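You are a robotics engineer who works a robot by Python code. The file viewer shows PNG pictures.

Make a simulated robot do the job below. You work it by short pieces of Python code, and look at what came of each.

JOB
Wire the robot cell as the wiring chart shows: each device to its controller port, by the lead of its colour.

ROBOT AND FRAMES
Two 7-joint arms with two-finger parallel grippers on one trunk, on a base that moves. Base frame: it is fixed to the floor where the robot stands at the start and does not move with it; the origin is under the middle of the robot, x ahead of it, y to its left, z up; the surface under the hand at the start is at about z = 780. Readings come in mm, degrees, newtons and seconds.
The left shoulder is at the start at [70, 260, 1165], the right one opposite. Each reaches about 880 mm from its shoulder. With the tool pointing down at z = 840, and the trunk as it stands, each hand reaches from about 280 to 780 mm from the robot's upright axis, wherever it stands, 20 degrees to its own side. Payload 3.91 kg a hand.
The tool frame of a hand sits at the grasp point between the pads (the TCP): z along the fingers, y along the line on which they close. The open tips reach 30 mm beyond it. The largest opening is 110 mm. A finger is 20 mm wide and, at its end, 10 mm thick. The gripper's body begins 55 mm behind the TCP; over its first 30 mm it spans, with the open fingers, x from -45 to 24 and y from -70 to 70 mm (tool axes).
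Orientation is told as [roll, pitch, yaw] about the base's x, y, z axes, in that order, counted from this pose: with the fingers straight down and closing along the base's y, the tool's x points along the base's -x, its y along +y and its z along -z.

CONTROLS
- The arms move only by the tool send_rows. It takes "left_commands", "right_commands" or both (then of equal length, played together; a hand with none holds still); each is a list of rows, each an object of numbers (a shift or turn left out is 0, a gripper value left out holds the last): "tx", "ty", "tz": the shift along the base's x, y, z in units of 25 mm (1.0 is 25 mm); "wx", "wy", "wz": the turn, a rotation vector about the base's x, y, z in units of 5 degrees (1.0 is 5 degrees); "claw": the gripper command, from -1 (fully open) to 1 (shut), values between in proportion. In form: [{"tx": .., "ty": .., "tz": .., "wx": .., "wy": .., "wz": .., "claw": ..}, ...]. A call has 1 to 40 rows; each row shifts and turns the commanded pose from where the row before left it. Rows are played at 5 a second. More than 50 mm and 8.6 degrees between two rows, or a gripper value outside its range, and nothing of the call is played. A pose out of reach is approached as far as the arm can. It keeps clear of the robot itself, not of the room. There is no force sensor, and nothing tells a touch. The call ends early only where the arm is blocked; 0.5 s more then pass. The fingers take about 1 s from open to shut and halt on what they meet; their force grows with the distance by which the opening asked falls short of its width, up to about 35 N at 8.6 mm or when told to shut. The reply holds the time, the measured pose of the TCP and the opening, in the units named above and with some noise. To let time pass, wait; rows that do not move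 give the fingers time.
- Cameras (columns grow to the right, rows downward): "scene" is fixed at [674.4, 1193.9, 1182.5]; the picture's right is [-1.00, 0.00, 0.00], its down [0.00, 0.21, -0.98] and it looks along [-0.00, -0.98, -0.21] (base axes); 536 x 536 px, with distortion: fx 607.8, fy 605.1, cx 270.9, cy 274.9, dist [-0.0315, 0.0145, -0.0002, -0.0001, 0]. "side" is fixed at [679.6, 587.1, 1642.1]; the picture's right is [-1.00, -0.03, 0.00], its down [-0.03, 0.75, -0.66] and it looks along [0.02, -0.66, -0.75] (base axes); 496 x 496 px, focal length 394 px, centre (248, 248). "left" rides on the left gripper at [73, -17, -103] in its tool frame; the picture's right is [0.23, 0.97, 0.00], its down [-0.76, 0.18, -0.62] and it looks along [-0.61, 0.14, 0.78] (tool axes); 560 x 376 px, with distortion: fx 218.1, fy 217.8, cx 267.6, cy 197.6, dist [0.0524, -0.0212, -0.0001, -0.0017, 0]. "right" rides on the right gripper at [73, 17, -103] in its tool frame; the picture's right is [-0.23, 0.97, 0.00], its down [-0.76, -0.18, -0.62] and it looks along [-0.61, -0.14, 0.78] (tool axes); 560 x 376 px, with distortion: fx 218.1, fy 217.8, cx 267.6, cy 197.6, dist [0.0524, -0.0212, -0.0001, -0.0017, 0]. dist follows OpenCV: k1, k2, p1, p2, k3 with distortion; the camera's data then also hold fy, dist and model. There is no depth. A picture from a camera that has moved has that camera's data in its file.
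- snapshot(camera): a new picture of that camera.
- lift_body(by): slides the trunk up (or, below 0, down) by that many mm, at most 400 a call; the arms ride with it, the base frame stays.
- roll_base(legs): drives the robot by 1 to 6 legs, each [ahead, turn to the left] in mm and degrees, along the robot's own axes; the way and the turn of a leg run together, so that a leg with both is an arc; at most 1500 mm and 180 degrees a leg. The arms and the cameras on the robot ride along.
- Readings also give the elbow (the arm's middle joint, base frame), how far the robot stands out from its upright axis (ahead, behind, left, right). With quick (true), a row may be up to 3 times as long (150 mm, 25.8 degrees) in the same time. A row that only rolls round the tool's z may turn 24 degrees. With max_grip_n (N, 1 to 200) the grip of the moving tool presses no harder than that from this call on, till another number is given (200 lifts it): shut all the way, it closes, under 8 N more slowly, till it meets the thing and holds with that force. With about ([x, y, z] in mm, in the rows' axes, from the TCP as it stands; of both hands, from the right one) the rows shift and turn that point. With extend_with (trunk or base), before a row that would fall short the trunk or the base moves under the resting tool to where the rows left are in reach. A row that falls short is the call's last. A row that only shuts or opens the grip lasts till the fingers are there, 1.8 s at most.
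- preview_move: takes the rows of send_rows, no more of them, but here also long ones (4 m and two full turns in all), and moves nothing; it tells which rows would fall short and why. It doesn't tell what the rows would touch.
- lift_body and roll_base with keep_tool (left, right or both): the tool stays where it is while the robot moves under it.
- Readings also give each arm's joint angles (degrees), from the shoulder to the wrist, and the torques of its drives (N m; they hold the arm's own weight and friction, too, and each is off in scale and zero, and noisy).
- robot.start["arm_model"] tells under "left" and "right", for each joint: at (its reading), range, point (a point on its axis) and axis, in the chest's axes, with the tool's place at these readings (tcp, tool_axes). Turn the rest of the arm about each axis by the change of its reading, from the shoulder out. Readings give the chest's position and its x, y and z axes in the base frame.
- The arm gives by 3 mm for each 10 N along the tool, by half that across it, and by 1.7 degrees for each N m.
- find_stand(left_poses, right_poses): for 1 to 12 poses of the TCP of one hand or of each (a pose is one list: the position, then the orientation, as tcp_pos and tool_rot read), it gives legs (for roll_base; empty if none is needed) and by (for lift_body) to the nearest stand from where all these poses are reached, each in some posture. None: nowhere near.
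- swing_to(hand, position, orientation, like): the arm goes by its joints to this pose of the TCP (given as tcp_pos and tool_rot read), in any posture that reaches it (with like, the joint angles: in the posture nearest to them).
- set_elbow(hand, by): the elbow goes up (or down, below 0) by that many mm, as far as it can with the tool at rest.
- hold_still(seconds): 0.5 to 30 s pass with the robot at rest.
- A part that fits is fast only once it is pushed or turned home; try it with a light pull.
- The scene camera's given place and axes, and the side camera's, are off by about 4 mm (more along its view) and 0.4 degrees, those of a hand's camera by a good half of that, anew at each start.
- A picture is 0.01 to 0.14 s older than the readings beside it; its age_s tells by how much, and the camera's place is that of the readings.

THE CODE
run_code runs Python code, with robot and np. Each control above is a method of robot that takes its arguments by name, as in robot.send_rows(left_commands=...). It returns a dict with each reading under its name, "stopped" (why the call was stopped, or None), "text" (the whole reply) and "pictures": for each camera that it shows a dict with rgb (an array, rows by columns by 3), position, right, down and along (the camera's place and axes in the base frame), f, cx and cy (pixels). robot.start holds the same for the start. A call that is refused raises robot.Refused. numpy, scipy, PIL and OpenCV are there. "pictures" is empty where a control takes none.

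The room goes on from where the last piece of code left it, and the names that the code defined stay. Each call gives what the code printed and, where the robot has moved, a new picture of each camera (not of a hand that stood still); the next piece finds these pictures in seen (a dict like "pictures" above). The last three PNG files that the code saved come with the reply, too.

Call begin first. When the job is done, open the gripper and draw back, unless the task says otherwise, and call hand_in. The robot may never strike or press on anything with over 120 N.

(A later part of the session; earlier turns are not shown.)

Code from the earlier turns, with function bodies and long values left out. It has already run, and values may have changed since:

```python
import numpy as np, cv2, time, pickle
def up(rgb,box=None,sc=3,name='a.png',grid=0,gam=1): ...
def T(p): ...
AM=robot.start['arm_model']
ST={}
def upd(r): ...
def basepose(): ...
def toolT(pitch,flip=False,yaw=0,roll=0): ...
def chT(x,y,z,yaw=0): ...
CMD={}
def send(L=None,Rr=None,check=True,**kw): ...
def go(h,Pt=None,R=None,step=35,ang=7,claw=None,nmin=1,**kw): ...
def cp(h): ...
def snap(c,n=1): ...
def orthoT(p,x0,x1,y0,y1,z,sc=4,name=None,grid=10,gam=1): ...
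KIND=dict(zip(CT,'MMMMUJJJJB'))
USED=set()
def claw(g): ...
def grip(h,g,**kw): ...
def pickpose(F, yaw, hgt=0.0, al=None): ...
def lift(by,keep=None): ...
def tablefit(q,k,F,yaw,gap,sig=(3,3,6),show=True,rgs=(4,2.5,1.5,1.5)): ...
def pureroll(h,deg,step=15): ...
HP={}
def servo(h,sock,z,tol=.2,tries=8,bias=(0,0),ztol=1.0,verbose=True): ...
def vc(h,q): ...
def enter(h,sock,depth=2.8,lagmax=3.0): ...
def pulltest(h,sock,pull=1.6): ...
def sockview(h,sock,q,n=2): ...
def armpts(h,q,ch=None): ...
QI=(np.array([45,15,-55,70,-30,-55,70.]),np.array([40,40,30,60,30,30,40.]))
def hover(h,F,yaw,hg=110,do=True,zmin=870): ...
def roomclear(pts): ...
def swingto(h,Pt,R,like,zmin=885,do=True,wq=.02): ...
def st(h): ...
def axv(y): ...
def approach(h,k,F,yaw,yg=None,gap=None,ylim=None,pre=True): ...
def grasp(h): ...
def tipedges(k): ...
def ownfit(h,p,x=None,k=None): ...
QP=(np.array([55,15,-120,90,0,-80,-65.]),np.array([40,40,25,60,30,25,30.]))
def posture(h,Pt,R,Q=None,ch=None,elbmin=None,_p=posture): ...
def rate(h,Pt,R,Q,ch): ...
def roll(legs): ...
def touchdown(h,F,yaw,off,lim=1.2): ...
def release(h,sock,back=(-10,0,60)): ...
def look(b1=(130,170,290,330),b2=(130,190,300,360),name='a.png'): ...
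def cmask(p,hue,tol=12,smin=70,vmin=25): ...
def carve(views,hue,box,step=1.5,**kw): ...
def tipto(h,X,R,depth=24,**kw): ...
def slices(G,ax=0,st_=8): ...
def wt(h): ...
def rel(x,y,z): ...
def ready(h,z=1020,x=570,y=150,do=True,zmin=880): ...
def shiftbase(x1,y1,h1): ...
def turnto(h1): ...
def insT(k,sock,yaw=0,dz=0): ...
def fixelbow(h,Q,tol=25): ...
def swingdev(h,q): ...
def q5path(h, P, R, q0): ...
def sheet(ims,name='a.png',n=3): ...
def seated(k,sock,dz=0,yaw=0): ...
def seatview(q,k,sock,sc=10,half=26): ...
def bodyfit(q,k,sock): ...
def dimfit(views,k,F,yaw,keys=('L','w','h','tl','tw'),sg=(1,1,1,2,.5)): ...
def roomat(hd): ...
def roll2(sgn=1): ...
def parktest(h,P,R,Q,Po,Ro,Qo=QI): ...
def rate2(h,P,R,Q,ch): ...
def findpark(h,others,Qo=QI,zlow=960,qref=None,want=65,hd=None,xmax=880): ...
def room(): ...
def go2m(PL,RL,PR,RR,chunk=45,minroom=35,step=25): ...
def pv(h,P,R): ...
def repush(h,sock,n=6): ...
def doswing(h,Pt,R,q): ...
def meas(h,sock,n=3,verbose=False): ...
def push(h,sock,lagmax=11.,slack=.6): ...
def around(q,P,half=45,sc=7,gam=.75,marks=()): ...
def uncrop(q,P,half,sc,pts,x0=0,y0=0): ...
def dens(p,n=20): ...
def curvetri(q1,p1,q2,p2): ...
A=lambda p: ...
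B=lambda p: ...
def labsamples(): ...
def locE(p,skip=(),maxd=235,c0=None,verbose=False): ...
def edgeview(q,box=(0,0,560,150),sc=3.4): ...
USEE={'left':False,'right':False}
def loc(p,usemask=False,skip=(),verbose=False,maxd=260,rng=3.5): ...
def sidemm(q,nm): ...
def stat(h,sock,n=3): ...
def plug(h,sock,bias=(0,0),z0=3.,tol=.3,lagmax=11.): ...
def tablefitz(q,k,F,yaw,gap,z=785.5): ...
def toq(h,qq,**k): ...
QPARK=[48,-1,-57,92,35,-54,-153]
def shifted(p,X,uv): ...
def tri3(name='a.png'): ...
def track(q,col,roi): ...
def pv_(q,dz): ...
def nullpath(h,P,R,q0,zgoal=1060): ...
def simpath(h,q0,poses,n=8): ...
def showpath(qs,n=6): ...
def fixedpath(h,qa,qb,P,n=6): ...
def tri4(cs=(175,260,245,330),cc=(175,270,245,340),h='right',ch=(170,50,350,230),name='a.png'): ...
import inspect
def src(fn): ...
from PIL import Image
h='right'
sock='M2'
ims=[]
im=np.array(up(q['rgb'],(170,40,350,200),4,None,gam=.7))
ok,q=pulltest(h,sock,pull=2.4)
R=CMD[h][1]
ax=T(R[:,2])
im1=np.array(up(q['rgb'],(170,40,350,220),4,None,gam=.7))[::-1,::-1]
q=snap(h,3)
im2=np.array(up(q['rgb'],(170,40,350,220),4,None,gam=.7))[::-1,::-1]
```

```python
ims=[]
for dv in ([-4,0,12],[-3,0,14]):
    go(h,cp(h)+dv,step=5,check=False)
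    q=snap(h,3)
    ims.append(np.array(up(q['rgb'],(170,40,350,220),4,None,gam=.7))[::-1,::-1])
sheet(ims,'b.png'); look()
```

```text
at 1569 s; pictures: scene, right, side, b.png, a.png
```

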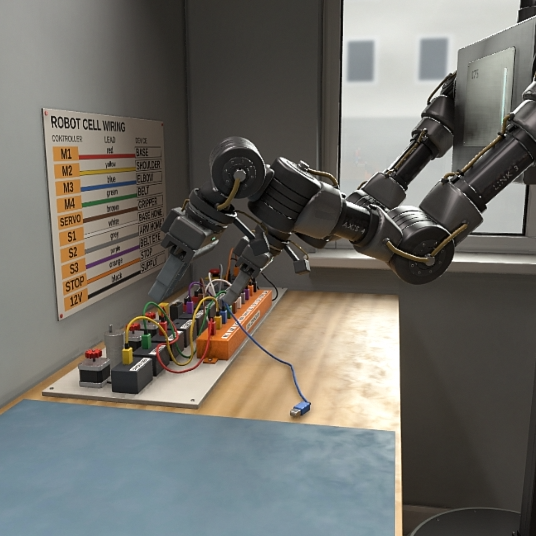

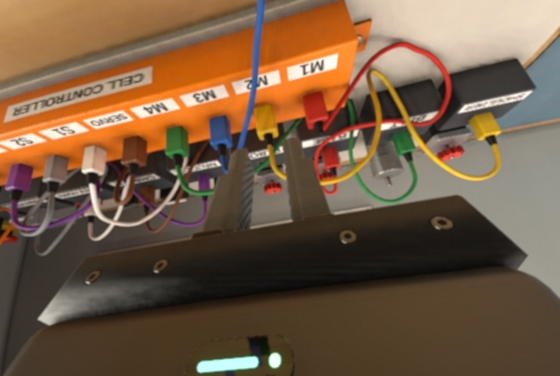

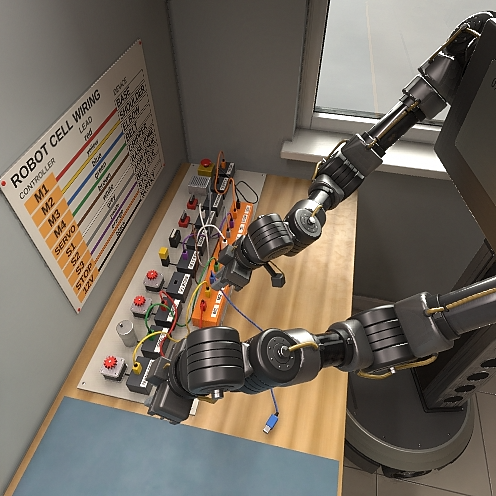

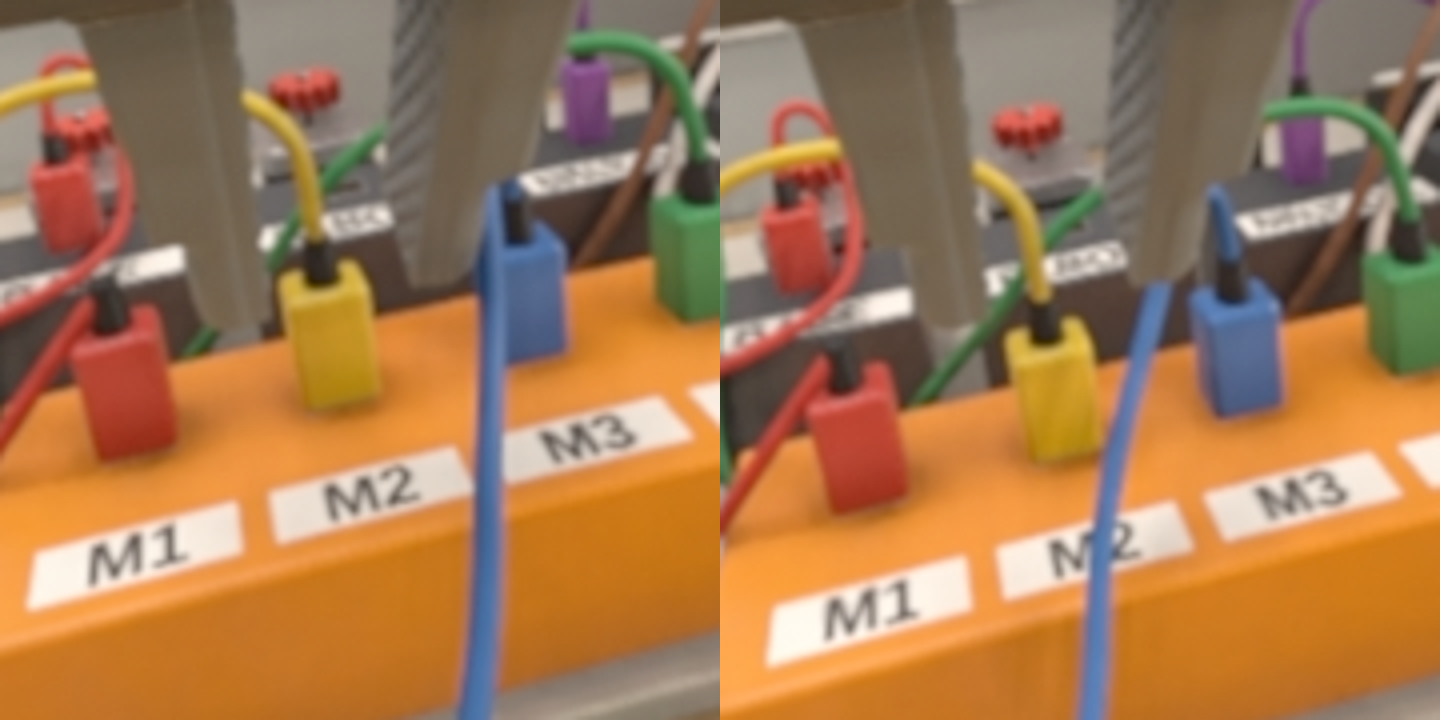

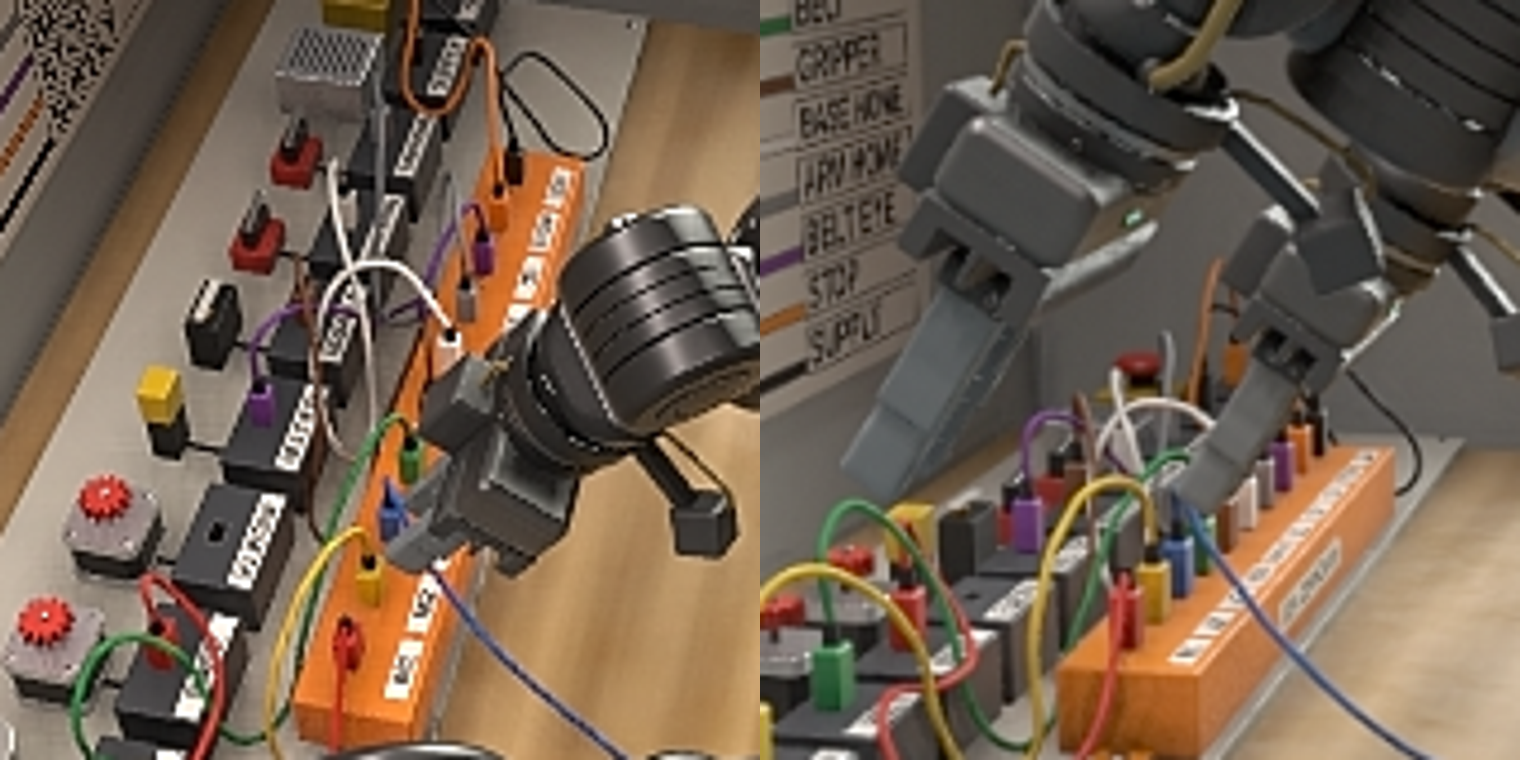

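```python
go(h,cp(h)+[-3,0,22],step=6,check=False)
q=loc(snap(h,5)); print(q['feat'])
sheet([seatview(q,'M',s,sc=8,half=24) for s in ('M1','M2','M3','M4')],'b.png'); look(); st('right'); st('left'); print(KIND)
```

```text
[(np.str_('L_M1'), 30), (np.str_('L_M2'), 37), (np.str_('L_M3'), 30), (np.str_('L_M4'), 29)]
right cmd [726. 183. 934.] q [ 41.  -4. -61.  79.  30. -94.  43.] elb [ 514.  -93. 1031.] grip 21.9 ch 1303 room 254 arms 125
left cmd [749. 489. 996.] q [ 40.  -5.  20.  82.  -9. -91. -23.] elb [ 405.  336. 1032.] grip 23.9 ch 1303 room 235 arms 125
{'M1': 'M', 'M2': 'M', 'M3': 'M', 'M4': 'M', 'SERVO': 'U', 'S1': 'J', 'S2': 'J', 'S3': 'J', 'cSTOP': 'J', '12V': 'B', 'SHOULDER': 'M', 'BELT': 'M', 'BASE': 'M', 'ELBOW': 'M', 'BELTEYE': 'J', 'GRIPPER': 'U', 'BASEHOME': 'J', 'ARMHOME': 'J', 'SUPPLY': 'B', 'dSTOP': 'J'}
at 1570 s; pictures: scene, right, side, b.png, a.png
```

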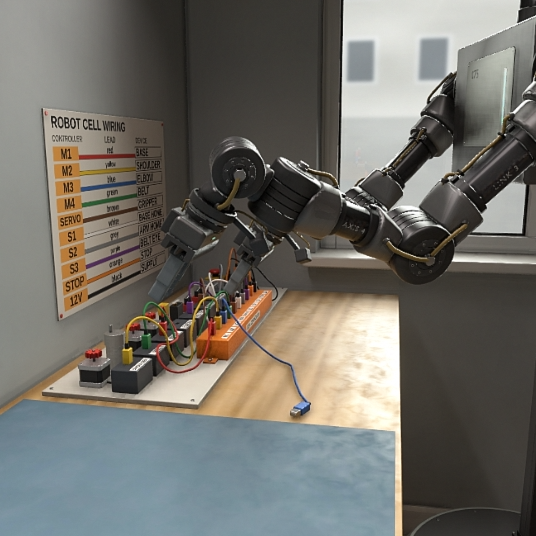

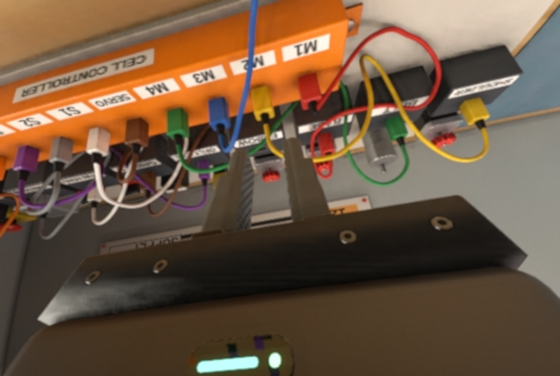

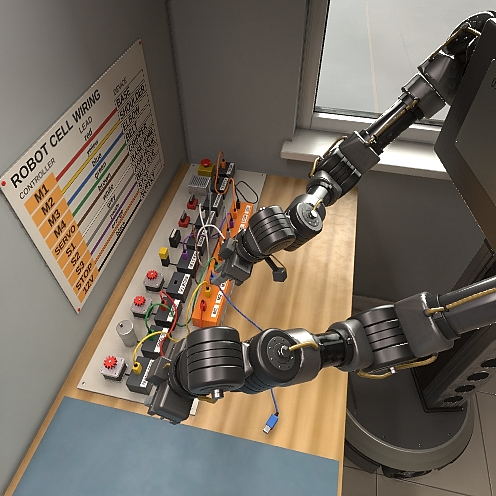

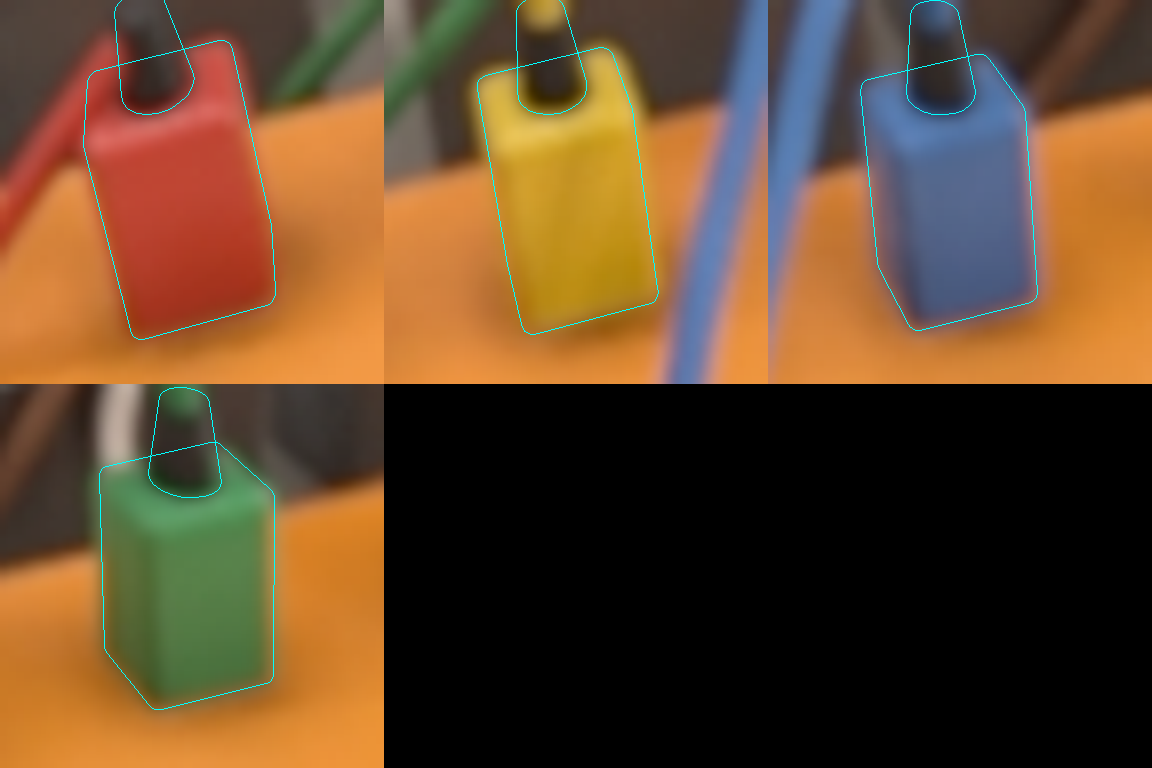

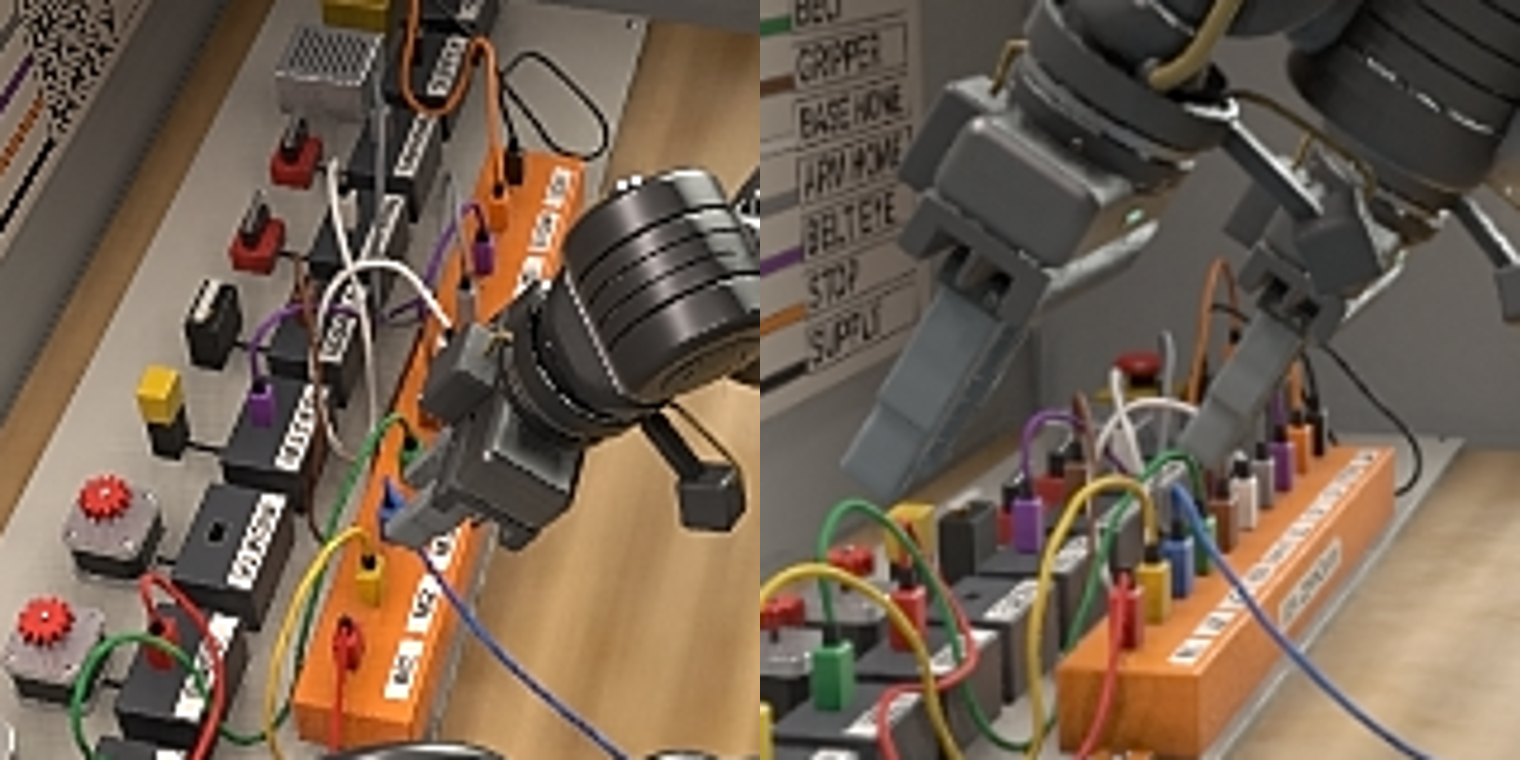

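```python
USEE['right']=False
go(h,cp(h)+[-15,-10,60],step=15)
for f in ['hover','pickpose','approach','grasp','tablefit','findpark','toq','rate2','pureroll','lift','roll','sync','inspose','insT','toolT','chT','turnto','roomat','orthoT','fixedpath','simpath','pv','go2m','swingto','posture','tri3']:
    b=src(f); print('#',b[0] if b else None); print(b[1].rstrip() if b else f+' not found')
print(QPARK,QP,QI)
```

```text
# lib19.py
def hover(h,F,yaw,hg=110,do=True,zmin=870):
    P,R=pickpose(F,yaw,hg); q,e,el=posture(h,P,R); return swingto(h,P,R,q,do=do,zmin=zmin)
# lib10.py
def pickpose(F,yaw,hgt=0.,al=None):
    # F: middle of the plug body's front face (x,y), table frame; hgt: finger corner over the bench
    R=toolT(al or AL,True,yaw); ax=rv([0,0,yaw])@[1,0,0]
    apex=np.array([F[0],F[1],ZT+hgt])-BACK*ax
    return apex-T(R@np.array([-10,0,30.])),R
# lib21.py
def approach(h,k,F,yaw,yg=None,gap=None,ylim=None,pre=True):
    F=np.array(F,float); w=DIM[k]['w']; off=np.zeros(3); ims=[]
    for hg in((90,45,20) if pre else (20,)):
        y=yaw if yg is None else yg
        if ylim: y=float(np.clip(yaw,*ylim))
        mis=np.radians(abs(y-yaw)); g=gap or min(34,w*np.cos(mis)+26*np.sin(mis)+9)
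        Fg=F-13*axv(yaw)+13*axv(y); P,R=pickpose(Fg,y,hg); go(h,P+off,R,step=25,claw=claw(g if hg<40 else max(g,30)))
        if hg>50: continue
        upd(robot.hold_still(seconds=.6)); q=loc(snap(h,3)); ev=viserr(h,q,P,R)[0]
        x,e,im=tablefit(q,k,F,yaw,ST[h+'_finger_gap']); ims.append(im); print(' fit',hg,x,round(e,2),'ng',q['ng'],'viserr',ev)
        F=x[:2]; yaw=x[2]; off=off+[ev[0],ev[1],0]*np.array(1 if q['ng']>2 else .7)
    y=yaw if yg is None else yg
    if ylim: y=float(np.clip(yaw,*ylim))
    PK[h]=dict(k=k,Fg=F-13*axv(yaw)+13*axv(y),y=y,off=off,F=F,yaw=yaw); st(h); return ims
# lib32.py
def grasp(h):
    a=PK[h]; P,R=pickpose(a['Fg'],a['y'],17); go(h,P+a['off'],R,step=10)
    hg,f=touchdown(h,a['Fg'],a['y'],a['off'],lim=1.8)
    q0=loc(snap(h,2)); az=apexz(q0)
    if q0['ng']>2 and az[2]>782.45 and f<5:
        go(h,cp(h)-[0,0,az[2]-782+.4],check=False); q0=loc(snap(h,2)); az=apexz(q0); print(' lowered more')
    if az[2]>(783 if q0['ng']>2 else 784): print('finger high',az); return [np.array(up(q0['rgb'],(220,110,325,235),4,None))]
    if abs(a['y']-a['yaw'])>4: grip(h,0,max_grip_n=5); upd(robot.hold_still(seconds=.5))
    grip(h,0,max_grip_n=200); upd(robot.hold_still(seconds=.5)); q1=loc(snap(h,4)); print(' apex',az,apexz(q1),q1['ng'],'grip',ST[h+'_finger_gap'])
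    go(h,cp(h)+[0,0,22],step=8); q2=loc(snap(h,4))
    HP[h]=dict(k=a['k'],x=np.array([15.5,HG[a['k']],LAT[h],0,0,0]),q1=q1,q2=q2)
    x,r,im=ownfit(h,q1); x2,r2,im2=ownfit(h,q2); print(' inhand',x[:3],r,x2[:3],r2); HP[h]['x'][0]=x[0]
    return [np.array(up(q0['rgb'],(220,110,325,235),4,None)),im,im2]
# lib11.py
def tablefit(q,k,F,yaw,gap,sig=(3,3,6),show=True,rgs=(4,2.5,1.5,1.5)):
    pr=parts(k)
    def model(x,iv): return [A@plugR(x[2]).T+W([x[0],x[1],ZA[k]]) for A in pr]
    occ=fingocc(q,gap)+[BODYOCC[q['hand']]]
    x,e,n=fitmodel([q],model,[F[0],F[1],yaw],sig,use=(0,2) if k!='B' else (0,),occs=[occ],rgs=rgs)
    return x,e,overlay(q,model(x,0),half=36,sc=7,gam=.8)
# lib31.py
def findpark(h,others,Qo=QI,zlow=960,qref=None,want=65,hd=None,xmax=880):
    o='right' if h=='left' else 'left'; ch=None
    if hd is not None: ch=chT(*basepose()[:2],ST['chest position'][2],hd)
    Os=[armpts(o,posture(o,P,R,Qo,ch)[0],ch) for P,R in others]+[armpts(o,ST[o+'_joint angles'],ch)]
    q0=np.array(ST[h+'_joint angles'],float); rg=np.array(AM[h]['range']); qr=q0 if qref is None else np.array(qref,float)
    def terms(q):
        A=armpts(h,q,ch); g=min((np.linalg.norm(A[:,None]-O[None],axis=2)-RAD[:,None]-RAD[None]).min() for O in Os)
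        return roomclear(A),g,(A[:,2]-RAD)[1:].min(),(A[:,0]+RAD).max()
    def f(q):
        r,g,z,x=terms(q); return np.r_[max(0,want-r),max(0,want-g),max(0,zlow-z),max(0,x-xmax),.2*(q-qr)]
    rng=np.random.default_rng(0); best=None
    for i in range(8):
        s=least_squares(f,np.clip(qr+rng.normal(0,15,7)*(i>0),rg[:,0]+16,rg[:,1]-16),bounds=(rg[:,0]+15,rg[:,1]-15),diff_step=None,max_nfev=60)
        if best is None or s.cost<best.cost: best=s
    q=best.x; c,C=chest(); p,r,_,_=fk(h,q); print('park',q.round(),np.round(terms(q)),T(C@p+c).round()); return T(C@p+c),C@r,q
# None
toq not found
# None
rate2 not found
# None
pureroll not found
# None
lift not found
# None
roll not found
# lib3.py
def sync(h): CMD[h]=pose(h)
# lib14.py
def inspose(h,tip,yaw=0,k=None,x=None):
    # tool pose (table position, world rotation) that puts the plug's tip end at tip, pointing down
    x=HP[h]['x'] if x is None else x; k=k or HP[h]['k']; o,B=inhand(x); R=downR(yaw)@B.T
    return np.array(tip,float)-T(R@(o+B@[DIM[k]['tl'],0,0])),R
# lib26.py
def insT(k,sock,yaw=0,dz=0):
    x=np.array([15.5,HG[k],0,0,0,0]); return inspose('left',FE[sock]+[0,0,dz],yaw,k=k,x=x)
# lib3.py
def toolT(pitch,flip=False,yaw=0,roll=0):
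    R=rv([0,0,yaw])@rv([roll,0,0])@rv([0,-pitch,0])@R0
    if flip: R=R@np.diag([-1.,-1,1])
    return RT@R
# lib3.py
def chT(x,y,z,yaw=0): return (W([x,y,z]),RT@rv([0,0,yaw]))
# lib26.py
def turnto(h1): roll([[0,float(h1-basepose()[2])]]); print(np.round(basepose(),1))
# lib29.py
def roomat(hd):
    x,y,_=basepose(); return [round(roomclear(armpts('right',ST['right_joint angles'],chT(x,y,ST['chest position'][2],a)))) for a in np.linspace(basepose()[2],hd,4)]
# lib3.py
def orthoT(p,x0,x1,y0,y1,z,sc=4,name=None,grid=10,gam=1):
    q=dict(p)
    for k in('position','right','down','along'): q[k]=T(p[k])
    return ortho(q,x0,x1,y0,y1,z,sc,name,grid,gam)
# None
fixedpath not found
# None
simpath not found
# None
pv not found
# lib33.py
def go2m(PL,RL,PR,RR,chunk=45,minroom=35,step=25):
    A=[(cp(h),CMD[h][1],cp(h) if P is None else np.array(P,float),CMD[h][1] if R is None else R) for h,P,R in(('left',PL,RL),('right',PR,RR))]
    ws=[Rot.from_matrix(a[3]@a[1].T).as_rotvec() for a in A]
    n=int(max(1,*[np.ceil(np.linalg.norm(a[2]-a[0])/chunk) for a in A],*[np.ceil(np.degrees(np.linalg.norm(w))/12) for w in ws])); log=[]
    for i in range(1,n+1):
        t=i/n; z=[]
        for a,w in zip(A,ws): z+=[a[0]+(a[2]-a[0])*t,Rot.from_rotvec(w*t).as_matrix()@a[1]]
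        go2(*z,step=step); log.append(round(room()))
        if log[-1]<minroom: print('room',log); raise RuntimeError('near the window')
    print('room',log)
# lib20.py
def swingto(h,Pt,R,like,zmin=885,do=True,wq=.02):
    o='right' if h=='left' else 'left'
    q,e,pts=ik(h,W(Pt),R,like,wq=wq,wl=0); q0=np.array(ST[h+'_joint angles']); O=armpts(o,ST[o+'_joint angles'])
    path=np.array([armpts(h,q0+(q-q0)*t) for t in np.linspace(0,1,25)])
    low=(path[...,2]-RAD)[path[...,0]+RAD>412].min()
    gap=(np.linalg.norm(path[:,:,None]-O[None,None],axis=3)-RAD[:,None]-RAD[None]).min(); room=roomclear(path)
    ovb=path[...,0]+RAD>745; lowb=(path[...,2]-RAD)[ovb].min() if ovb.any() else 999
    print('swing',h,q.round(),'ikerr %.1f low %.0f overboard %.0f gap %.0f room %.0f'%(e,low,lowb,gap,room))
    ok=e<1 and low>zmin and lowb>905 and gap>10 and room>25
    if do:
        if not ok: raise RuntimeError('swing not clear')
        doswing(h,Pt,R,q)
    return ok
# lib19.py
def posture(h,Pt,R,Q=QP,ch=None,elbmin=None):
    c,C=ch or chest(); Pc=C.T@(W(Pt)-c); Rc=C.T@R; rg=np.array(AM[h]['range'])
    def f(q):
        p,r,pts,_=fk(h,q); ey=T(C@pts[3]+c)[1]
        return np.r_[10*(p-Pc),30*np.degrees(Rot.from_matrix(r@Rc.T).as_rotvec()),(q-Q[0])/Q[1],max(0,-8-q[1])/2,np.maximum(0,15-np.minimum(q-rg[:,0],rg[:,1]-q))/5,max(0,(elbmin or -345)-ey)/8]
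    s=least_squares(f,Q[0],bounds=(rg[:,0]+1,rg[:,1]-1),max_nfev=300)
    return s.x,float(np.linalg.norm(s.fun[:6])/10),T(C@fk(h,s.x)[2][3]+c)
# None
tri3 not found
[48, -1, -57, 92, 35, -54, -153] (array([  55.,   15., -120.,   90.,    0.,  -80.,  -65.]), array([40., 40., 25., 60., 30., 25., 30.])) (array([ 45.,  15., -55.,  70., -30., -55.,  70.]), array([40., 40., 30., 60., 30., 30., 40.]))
at 1571 s; pictures: scene, right, side
```

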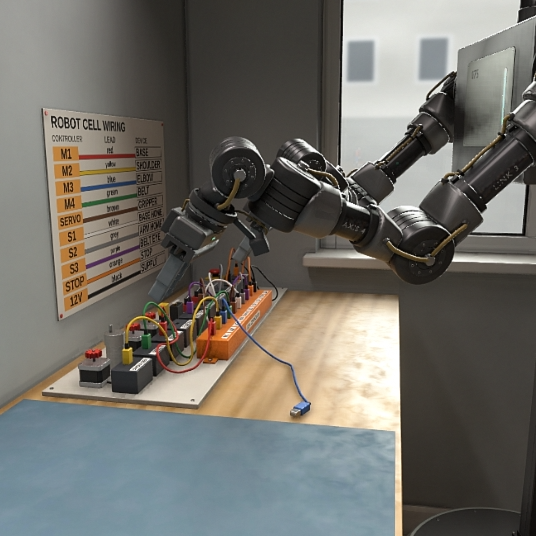

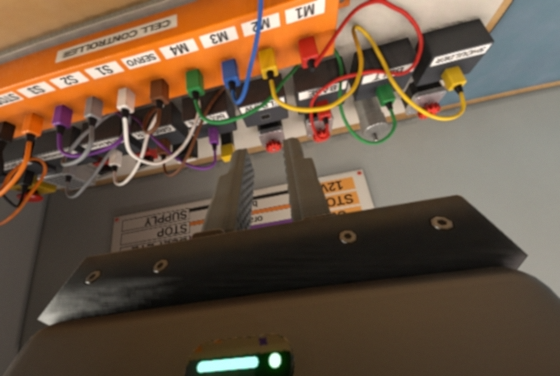

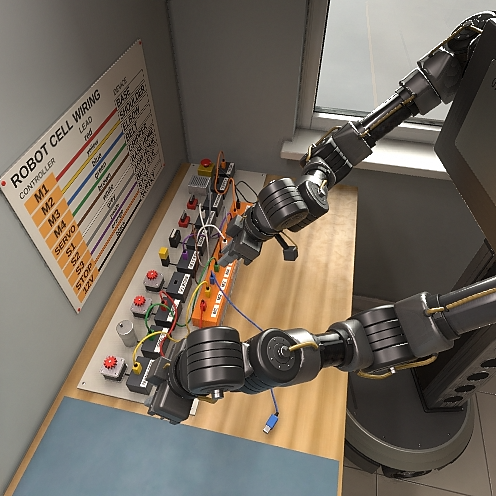

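```python
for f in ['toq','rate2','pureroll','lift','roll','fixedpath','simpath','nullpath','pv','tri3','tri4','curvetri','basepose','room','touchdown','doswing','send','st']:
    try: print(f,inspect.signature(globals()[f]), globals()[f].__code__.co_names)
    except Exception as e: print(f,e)
sd_=snap('side',4)
o=orthoT(sd_,480,760,200,520,788,sc=3,name='b.png',grid=20)
print(basepose())
```

```text
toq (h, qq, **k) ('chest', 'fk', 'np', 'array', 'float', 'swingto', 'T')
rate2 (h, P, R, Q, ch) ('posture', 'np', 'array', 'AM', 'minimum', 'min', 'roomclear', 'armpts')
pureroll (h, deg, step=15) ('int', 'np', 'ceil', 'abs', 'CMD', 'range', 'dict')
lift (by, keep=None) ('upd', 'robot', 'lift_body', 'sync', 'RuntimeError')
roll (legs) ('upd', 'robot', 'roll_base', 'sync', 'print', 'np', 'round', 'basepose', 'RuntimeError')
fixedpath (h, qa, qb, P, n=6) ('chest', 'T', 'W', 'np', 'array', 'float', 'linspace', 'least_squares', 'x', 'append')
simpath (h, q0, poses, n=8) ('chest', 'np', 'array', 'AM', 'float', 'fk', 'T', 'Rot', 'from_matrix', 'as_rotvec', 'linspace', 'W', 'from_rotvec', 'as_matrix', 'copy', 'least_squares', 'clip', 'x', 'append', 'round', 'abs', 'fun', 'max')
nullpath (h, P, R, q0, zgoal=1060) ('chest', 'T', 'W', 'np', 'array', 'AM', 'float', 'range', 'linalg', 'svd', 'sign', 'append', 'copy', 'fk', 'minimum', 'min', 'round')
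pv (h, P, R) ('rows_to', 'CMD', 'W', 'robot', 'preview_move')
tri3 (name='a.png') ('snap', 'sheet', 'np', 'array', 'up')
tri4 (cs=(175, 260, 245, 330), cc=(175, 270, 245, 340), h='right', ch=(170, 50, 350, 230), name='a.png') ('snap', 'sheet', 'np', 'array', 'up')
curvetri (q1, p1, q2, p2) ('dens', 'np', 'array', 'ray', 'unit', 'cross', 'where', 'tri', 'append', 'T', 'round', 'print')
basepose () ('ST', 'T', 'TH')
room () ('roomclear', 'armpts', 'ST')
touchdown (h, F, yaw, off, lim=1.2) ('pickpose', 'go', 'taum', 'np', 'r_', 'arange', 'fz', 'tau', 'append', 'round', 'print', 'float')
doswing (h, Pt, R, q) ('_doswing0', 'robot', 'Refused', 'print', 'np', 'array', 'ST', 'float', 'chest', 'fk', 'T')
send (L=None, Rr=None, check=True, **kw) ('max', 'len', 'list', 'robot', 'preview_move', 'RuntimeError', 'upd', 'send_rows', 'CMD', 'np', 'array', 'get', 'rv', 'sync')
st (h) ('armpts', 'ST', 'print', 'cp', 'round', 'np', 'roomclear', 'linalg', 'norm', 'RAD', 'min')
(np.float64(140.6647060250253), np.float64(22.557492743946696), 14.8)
at 1571 s; pictures: b.png
```

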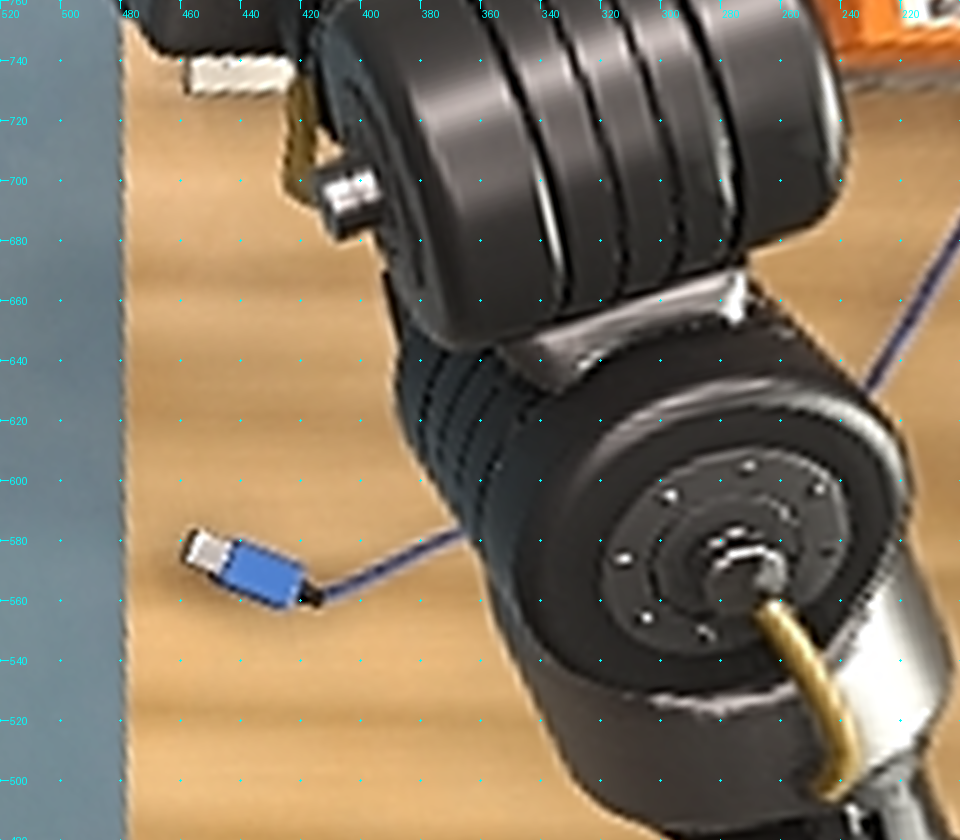

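```python
F=(573,444)
for bx,by in ((140.6,22.5),(100,12),(70,4),(40,-4)):
  for hd in (8,14.8,22):
    out=[]
    for yaw in (55,67):
        P,R=pickpose(F,yaw,0)
        out.append(rate2('left',P,R,QP,chT(bx,by,1343,hd)))
    print(bx,hd,out)
for bx,by in ((140.6,22.5),(160,25),(180,28)):
  for hd in (0,4,8,14.8):
    P,R=insT('M','ELBOW',0,-12)
    print(bx,hd,rate2('left',P,R,QI,chT(bx,by,1303,hd)))
```

```text
140.6 8 ['l m19 r419', 'l m13 r393']
140.6 14.8 ['l m22 r419', 'l m16 r393']
140.6 22 ['l m25 r419', 'l m20 r393']
100 8 ['l m24 r419', 'l m18 r393']
100 14.8 ['l m27 r419', 'l m21 r393']
100 22 ['l m31 r419', 'l m25 r393']
70 8 ['l m28 r419', 'l m22 r393']
70 14.8 ['l m31 r419', 'l m26 r393']
70 22 ['l m36 r419', 'l m30 r393']
40 8 ['l m32 r419', 'l m26 r393']
40 14.8 ['l m36 r419', 'l m30 r393']
40 22 ['l m35 r419', 'l m28 r393']
140.6 0 l m35 r144
140.6 4 l m30 r144
140.6 8 l m24 r144
140.6 14.8 l m13 r144
160 0 l m36 r144
160 4 l m31 r144
160 8 l m26 r144
160 14.8 l m16 r144
180 0 l m37 r144
180 4 l m32 r144
180 8 l m28 r144
180 14.8 l m19 r144
at 1571 s; pictures: none, as the robot has not moved
```

```python
st('right')
Pe,Re=insT('M','ELBOW',0,-12); Pe2,_=insT('M','ELBOW',0,120)
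Pp,Rp,qp=findpark('right',[(Pe,Re),(Pe2,Re),(Pe2+[-120,0,0],Re)],QI,hd=5)
print(swingto('right',Pp,Rp,qp,do=False))
for hd in (14.8,10,5):
    print(hd, round(roomclear(armpts('right',qp,chT(140.6,22.5,1303,hd)))), round(roomclear(armpts('right',qp,chT(73,5,1343,hd)))))
```

```text
right cmd [711. 173. 994.] q [  46.   -1.  -63.   90.   30. -106.   45.] elb [ 539. -105. 1050.] grip 21.9 ch 1303 room 254 arms 129
park [  48.   14.  -57.   85.   32. -100.   46.] [141.  65. 960. 859.] [841.  12. 997.]
swing right [  48.   14.  -57.   85.   32. -100.   46.] ikerr 0.0 low 951 overboard 951 gap 129 room 140
True
14.8 142 198
10 146 182
5 141 159
at 1571 s; pictures: none, as the robot has not moved
```

```python
for kw in (dict(xmax=740,zlow=990),dict(xmax=800,zlow=1010),dict(xmax=740,zlow=990,qref=QPARK)):
    Pp,Rp,qp=findpark('right',[(Pe,Re),(Pe2,Re),(Pe2+[-120,0,0],Re),(Pe2+[-200,100,0],Re)],QI,hd=5,want=70,**kw)
    print(swingto('right',Pp,Rp,qp,do=False))
    for hd in (14.8,5):
        print(hd, round(roomclear(armpts('right',qp,chT(140.6,22.5,1303,hd)))), round(roomclear(armpts('right',qp,chT(73,5,1343,hd)))))
```

```text
park [  73.   -8.  -51.  111.   33. -100.   46.] [ 255.   70. 1242.  740.] [ 672.  235. 1407.]
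swing right [  73.   -8.  -51.  111.   33. -100.   46.] ikerr 0.0 low 954 overboard 971 gap 125 room 251
True
14.8 306 326
5 255 259
park [  41.   14.  -51.  108.   38. -100.   49.] [ 115.   70. 1010.  800.] [ 771.   51. 1047.]
swing right [  41.   14.  -51.  108.   38. -100.   49.] ikerr 0.0 low 954 overboard 955 gap 129 room 159
True
14.8 158 176
5 115 141
park [  60.   -1.  -53.  114.   32.  -51. -153.] [ 217.   70. 1159.  740.] [ 677.  229. 1439.]
swing right [  60.   -1.  -53.  114.   32.  -51. -153.] ikerr 0.0 low 954 overboard 969 gap 124 room 232
True
14.8 284 286
5 217 229
at 1571 s; pictures: none, as the robot has not moved
```

```python
Pp,Rp,qp=findpark('right',[(Pe,Re),(Pe2,Re),(Pe2+[-120,0,0],Re),(Pe2+[-200,100,0],Re)],QI,hd=5,want=75,xmax=790,zlow=1020)
go('right',cp('right')+[0,0,30],step=20)
swingto('right',Pp,Rp,qp); st('right')
lift(38); st('left'); st('right')
roll([[-75,0]]); st('left'); st('right')
```

```text
park [  40.   15.  -50.  112.   40. -100.   50.] [ 110.   75. 1020.  790.] [ 760.   51. 1056.]
swing right [  40.   15.  -50.  112.   40. -100.   50.] ikerr 0.0 low 955 overboard 985 gap 131 room 153
right cmd [ 760.   51. 1056.] q [  40.   14.  -50.  112.   40. -100.   50.] elb [ 540. -214. 1029.] grip 21.9 ch 1303 room 153 arms 263
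right cmd [ 760.   51. 1056.] q [  40.   14.  -50.  112.   40. -100.   50.] elb [ 540. -214. 1029.] grip 21.9 ch 1303 room 153 arms 263
left cmd [ 750.  489. 1033.] q [ 40.  -5.  20.  82.  -9. -91. -23.] elb [ 405.  337. 1068.] grip 23.9 ch 1338 room 235 arms 263
right cmd [ 761.   52. 1094.] q [  40.   15.  -51.  112.   41. -100.   50.] elb [ 543. -215. 1067.] grip 21.9 ch 1338 room 179 arms 263
base [70.7  0.3 14.9] None
left cmd [ 676.  471. 1032.] q [ 40.  -5.  20.  82.  -9. -91. -23.] elb [ 334.  318. 1069.] grip 23.9 ch 1340 room 307 arms 263
right cmd [ 689.   33. 1093.] q [  40.   15.  -51.  112.   41. -100.   50.] elb [ 472. -234. 1069.] grip 21.9 ch 1340 room 168 arms 263
at 1576 s; pictures: scene, right, left, side
```

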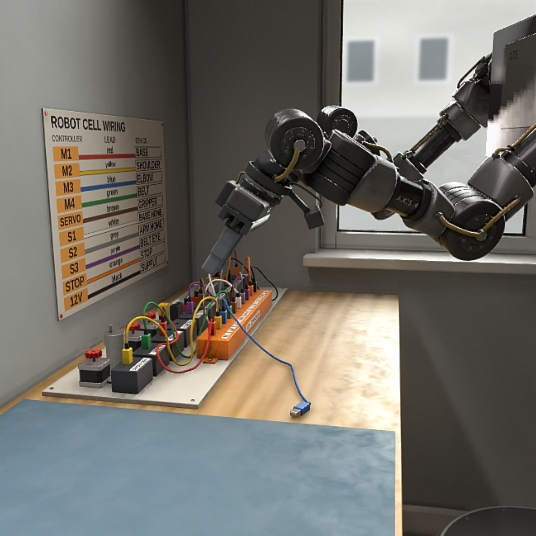

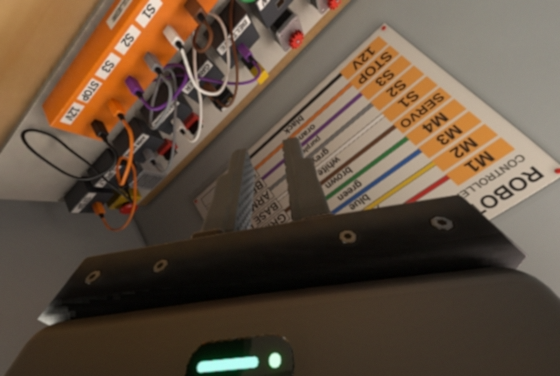

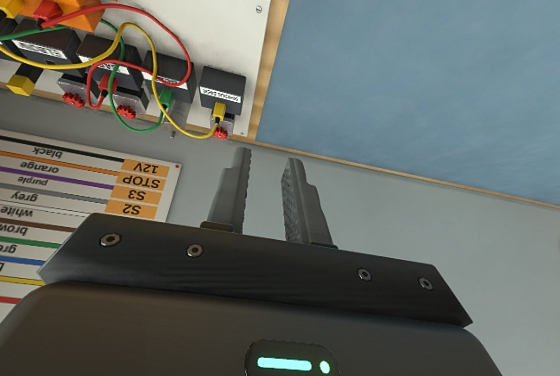

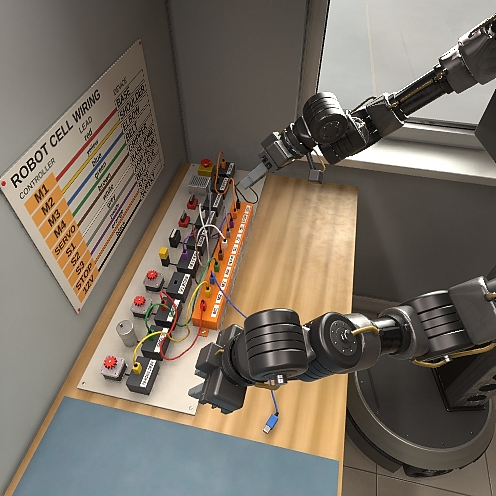

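```python
h='left'
P,R=pickpose(F,62,110); print(P,posture(h,P,R,QP)); print(AM[h]['range'])
P0,R0p=pickpose(F,62,0); print(P0,posture(h,P0,R0p,QP))
Pm=np.array([630,340,1010.]); 
print(simpath(h,ST['left_joint angles'],[(Pm,toolT(42,False,25))]))
print(pv(h,Pm,toolT(42,False,25)))
```

```text
[556.56 413.08 913.73] (array([  49.7 ,   28.88,  -91.12,   92.57,   13.16, -101.83,  -73.43]), 0.00047852368210122686, array([ 285.8 ,  491.44, 1114.84]))
[[-66.0, 170.0], [-23.0, 147.0], [-147.0, 147.0], [2.0, 144.0], [-84.0, 84.0], [-115.0, 115.0], [-172.0, 172.0]]
[556.56 413.08 803.73] (array([ 44.39,  21.44, -95.07,  71.36,   6.82, -87.84, -60.35]), 0.00023291150497404422, array([ 286.62,  444.01, 1077.67]))
([(array([ 31.,  15., -41., 102.,  19., -89.,  31.]), 0.0, 1035)], array([ 31.28,  15.26, -40.66, 102.19,  19.34, -88.78,  30.74]))
ok
at 1576 s; pictures: scene, side
```

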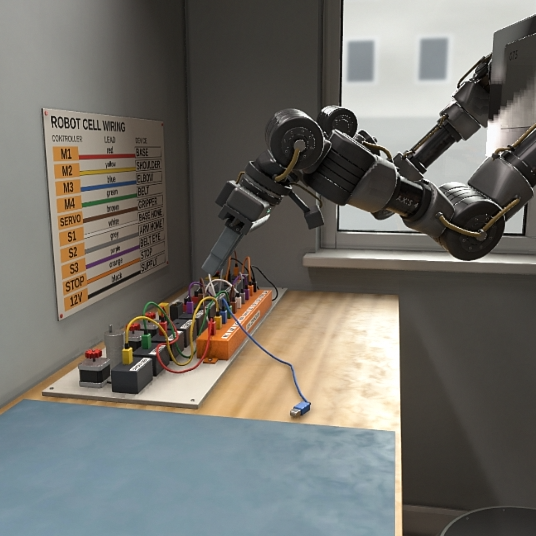

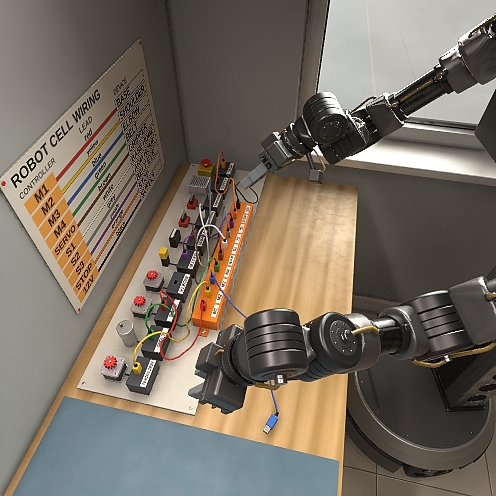

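```python
go(h,Pm,toolT(42,False,30),step=25); st(h)
send(pureroll(h,90),None); st(h)
send(pureroll(h,90),None); st(h)
print(simpath(h,ST['left_joint angles'],[(P,R)]), pv(h,P,R))
```

```text
left cmd [ 630.  340. 1010.] q [ 35.  18. -49. 102.  22. -92.  39.] elb [ 265.  424. 1053.] grip 23.9 ch 1340 room 357 arms 153
left cmd [ 630.  340. 1010.] q [ 33.  16. -35. 102. -17. -91. -25.] elb [ 260.  411. 1043.] grip 23.9 ch 1340 room 355 arms 153
left cmd [ 630.  340. 1010.] q [ 34.  10. -24.  98. -57. -92. -87.] elb [ 279.  387. 1045.] grip 23.9 ch 1340 room 355 arms 154
([(array([  42.,   26.,  -67.,   90.,  -40., -103.,  -41.]), 0.0, 1085)], array([  41.96,   25.68,  -66.8 ,   89.77,  -39.97, -102.55,  -40.57])) ok
at 1581 s; pictures: scene, left, side
```

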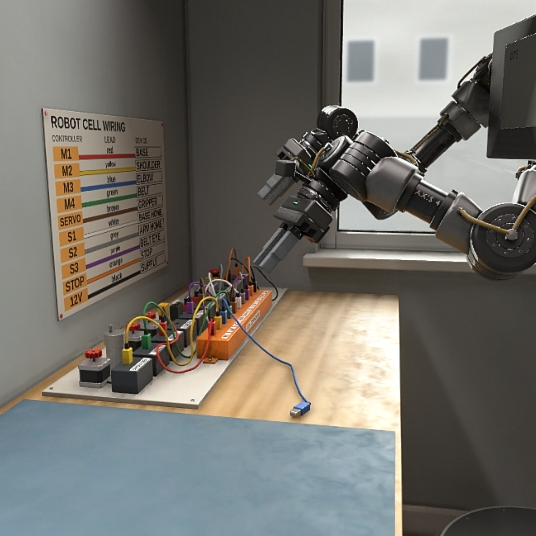

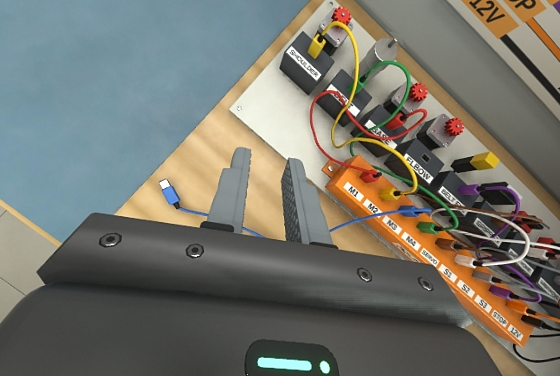

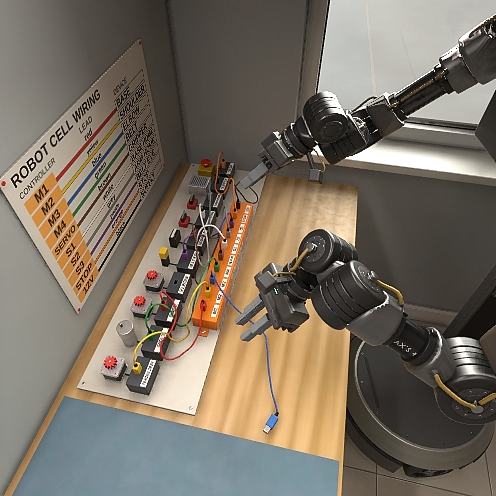

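```python
qov=loc(snap(h,4)); print(qov['ng'])
Image.fromarray(np.array(up(qov['rgb'],(280,0,560,300),4.5,None,gam=.8))).save('b.png')
P,R=pickpose(F,64,110)
go(h,P,R,step=25,claw=claw(30)); st(h)
upd(robot.hold_still(seconds=.5))
q=loc(snap(h,3)); print(q['ng'])
x,e,im=tablefit(q,'M',F,67,ST['left_finger_gap'],sig=(8,8,12),rgs=(8,5,3,1.5,1.5)); print(x,e); sheet([im])
```

```text
0
left cmd [558. 413. 914.] q [  41.   25.  -65.   90.  -39. -104.  -42.] elb [ 268.  465. 1081.] grip 29.8 ch 1340 room 403 arms 178
0
[569.86 451.19  78.49] 0.5897022731884063
at 1584 s; pictures: scene, left, side, b.png, a.png
```

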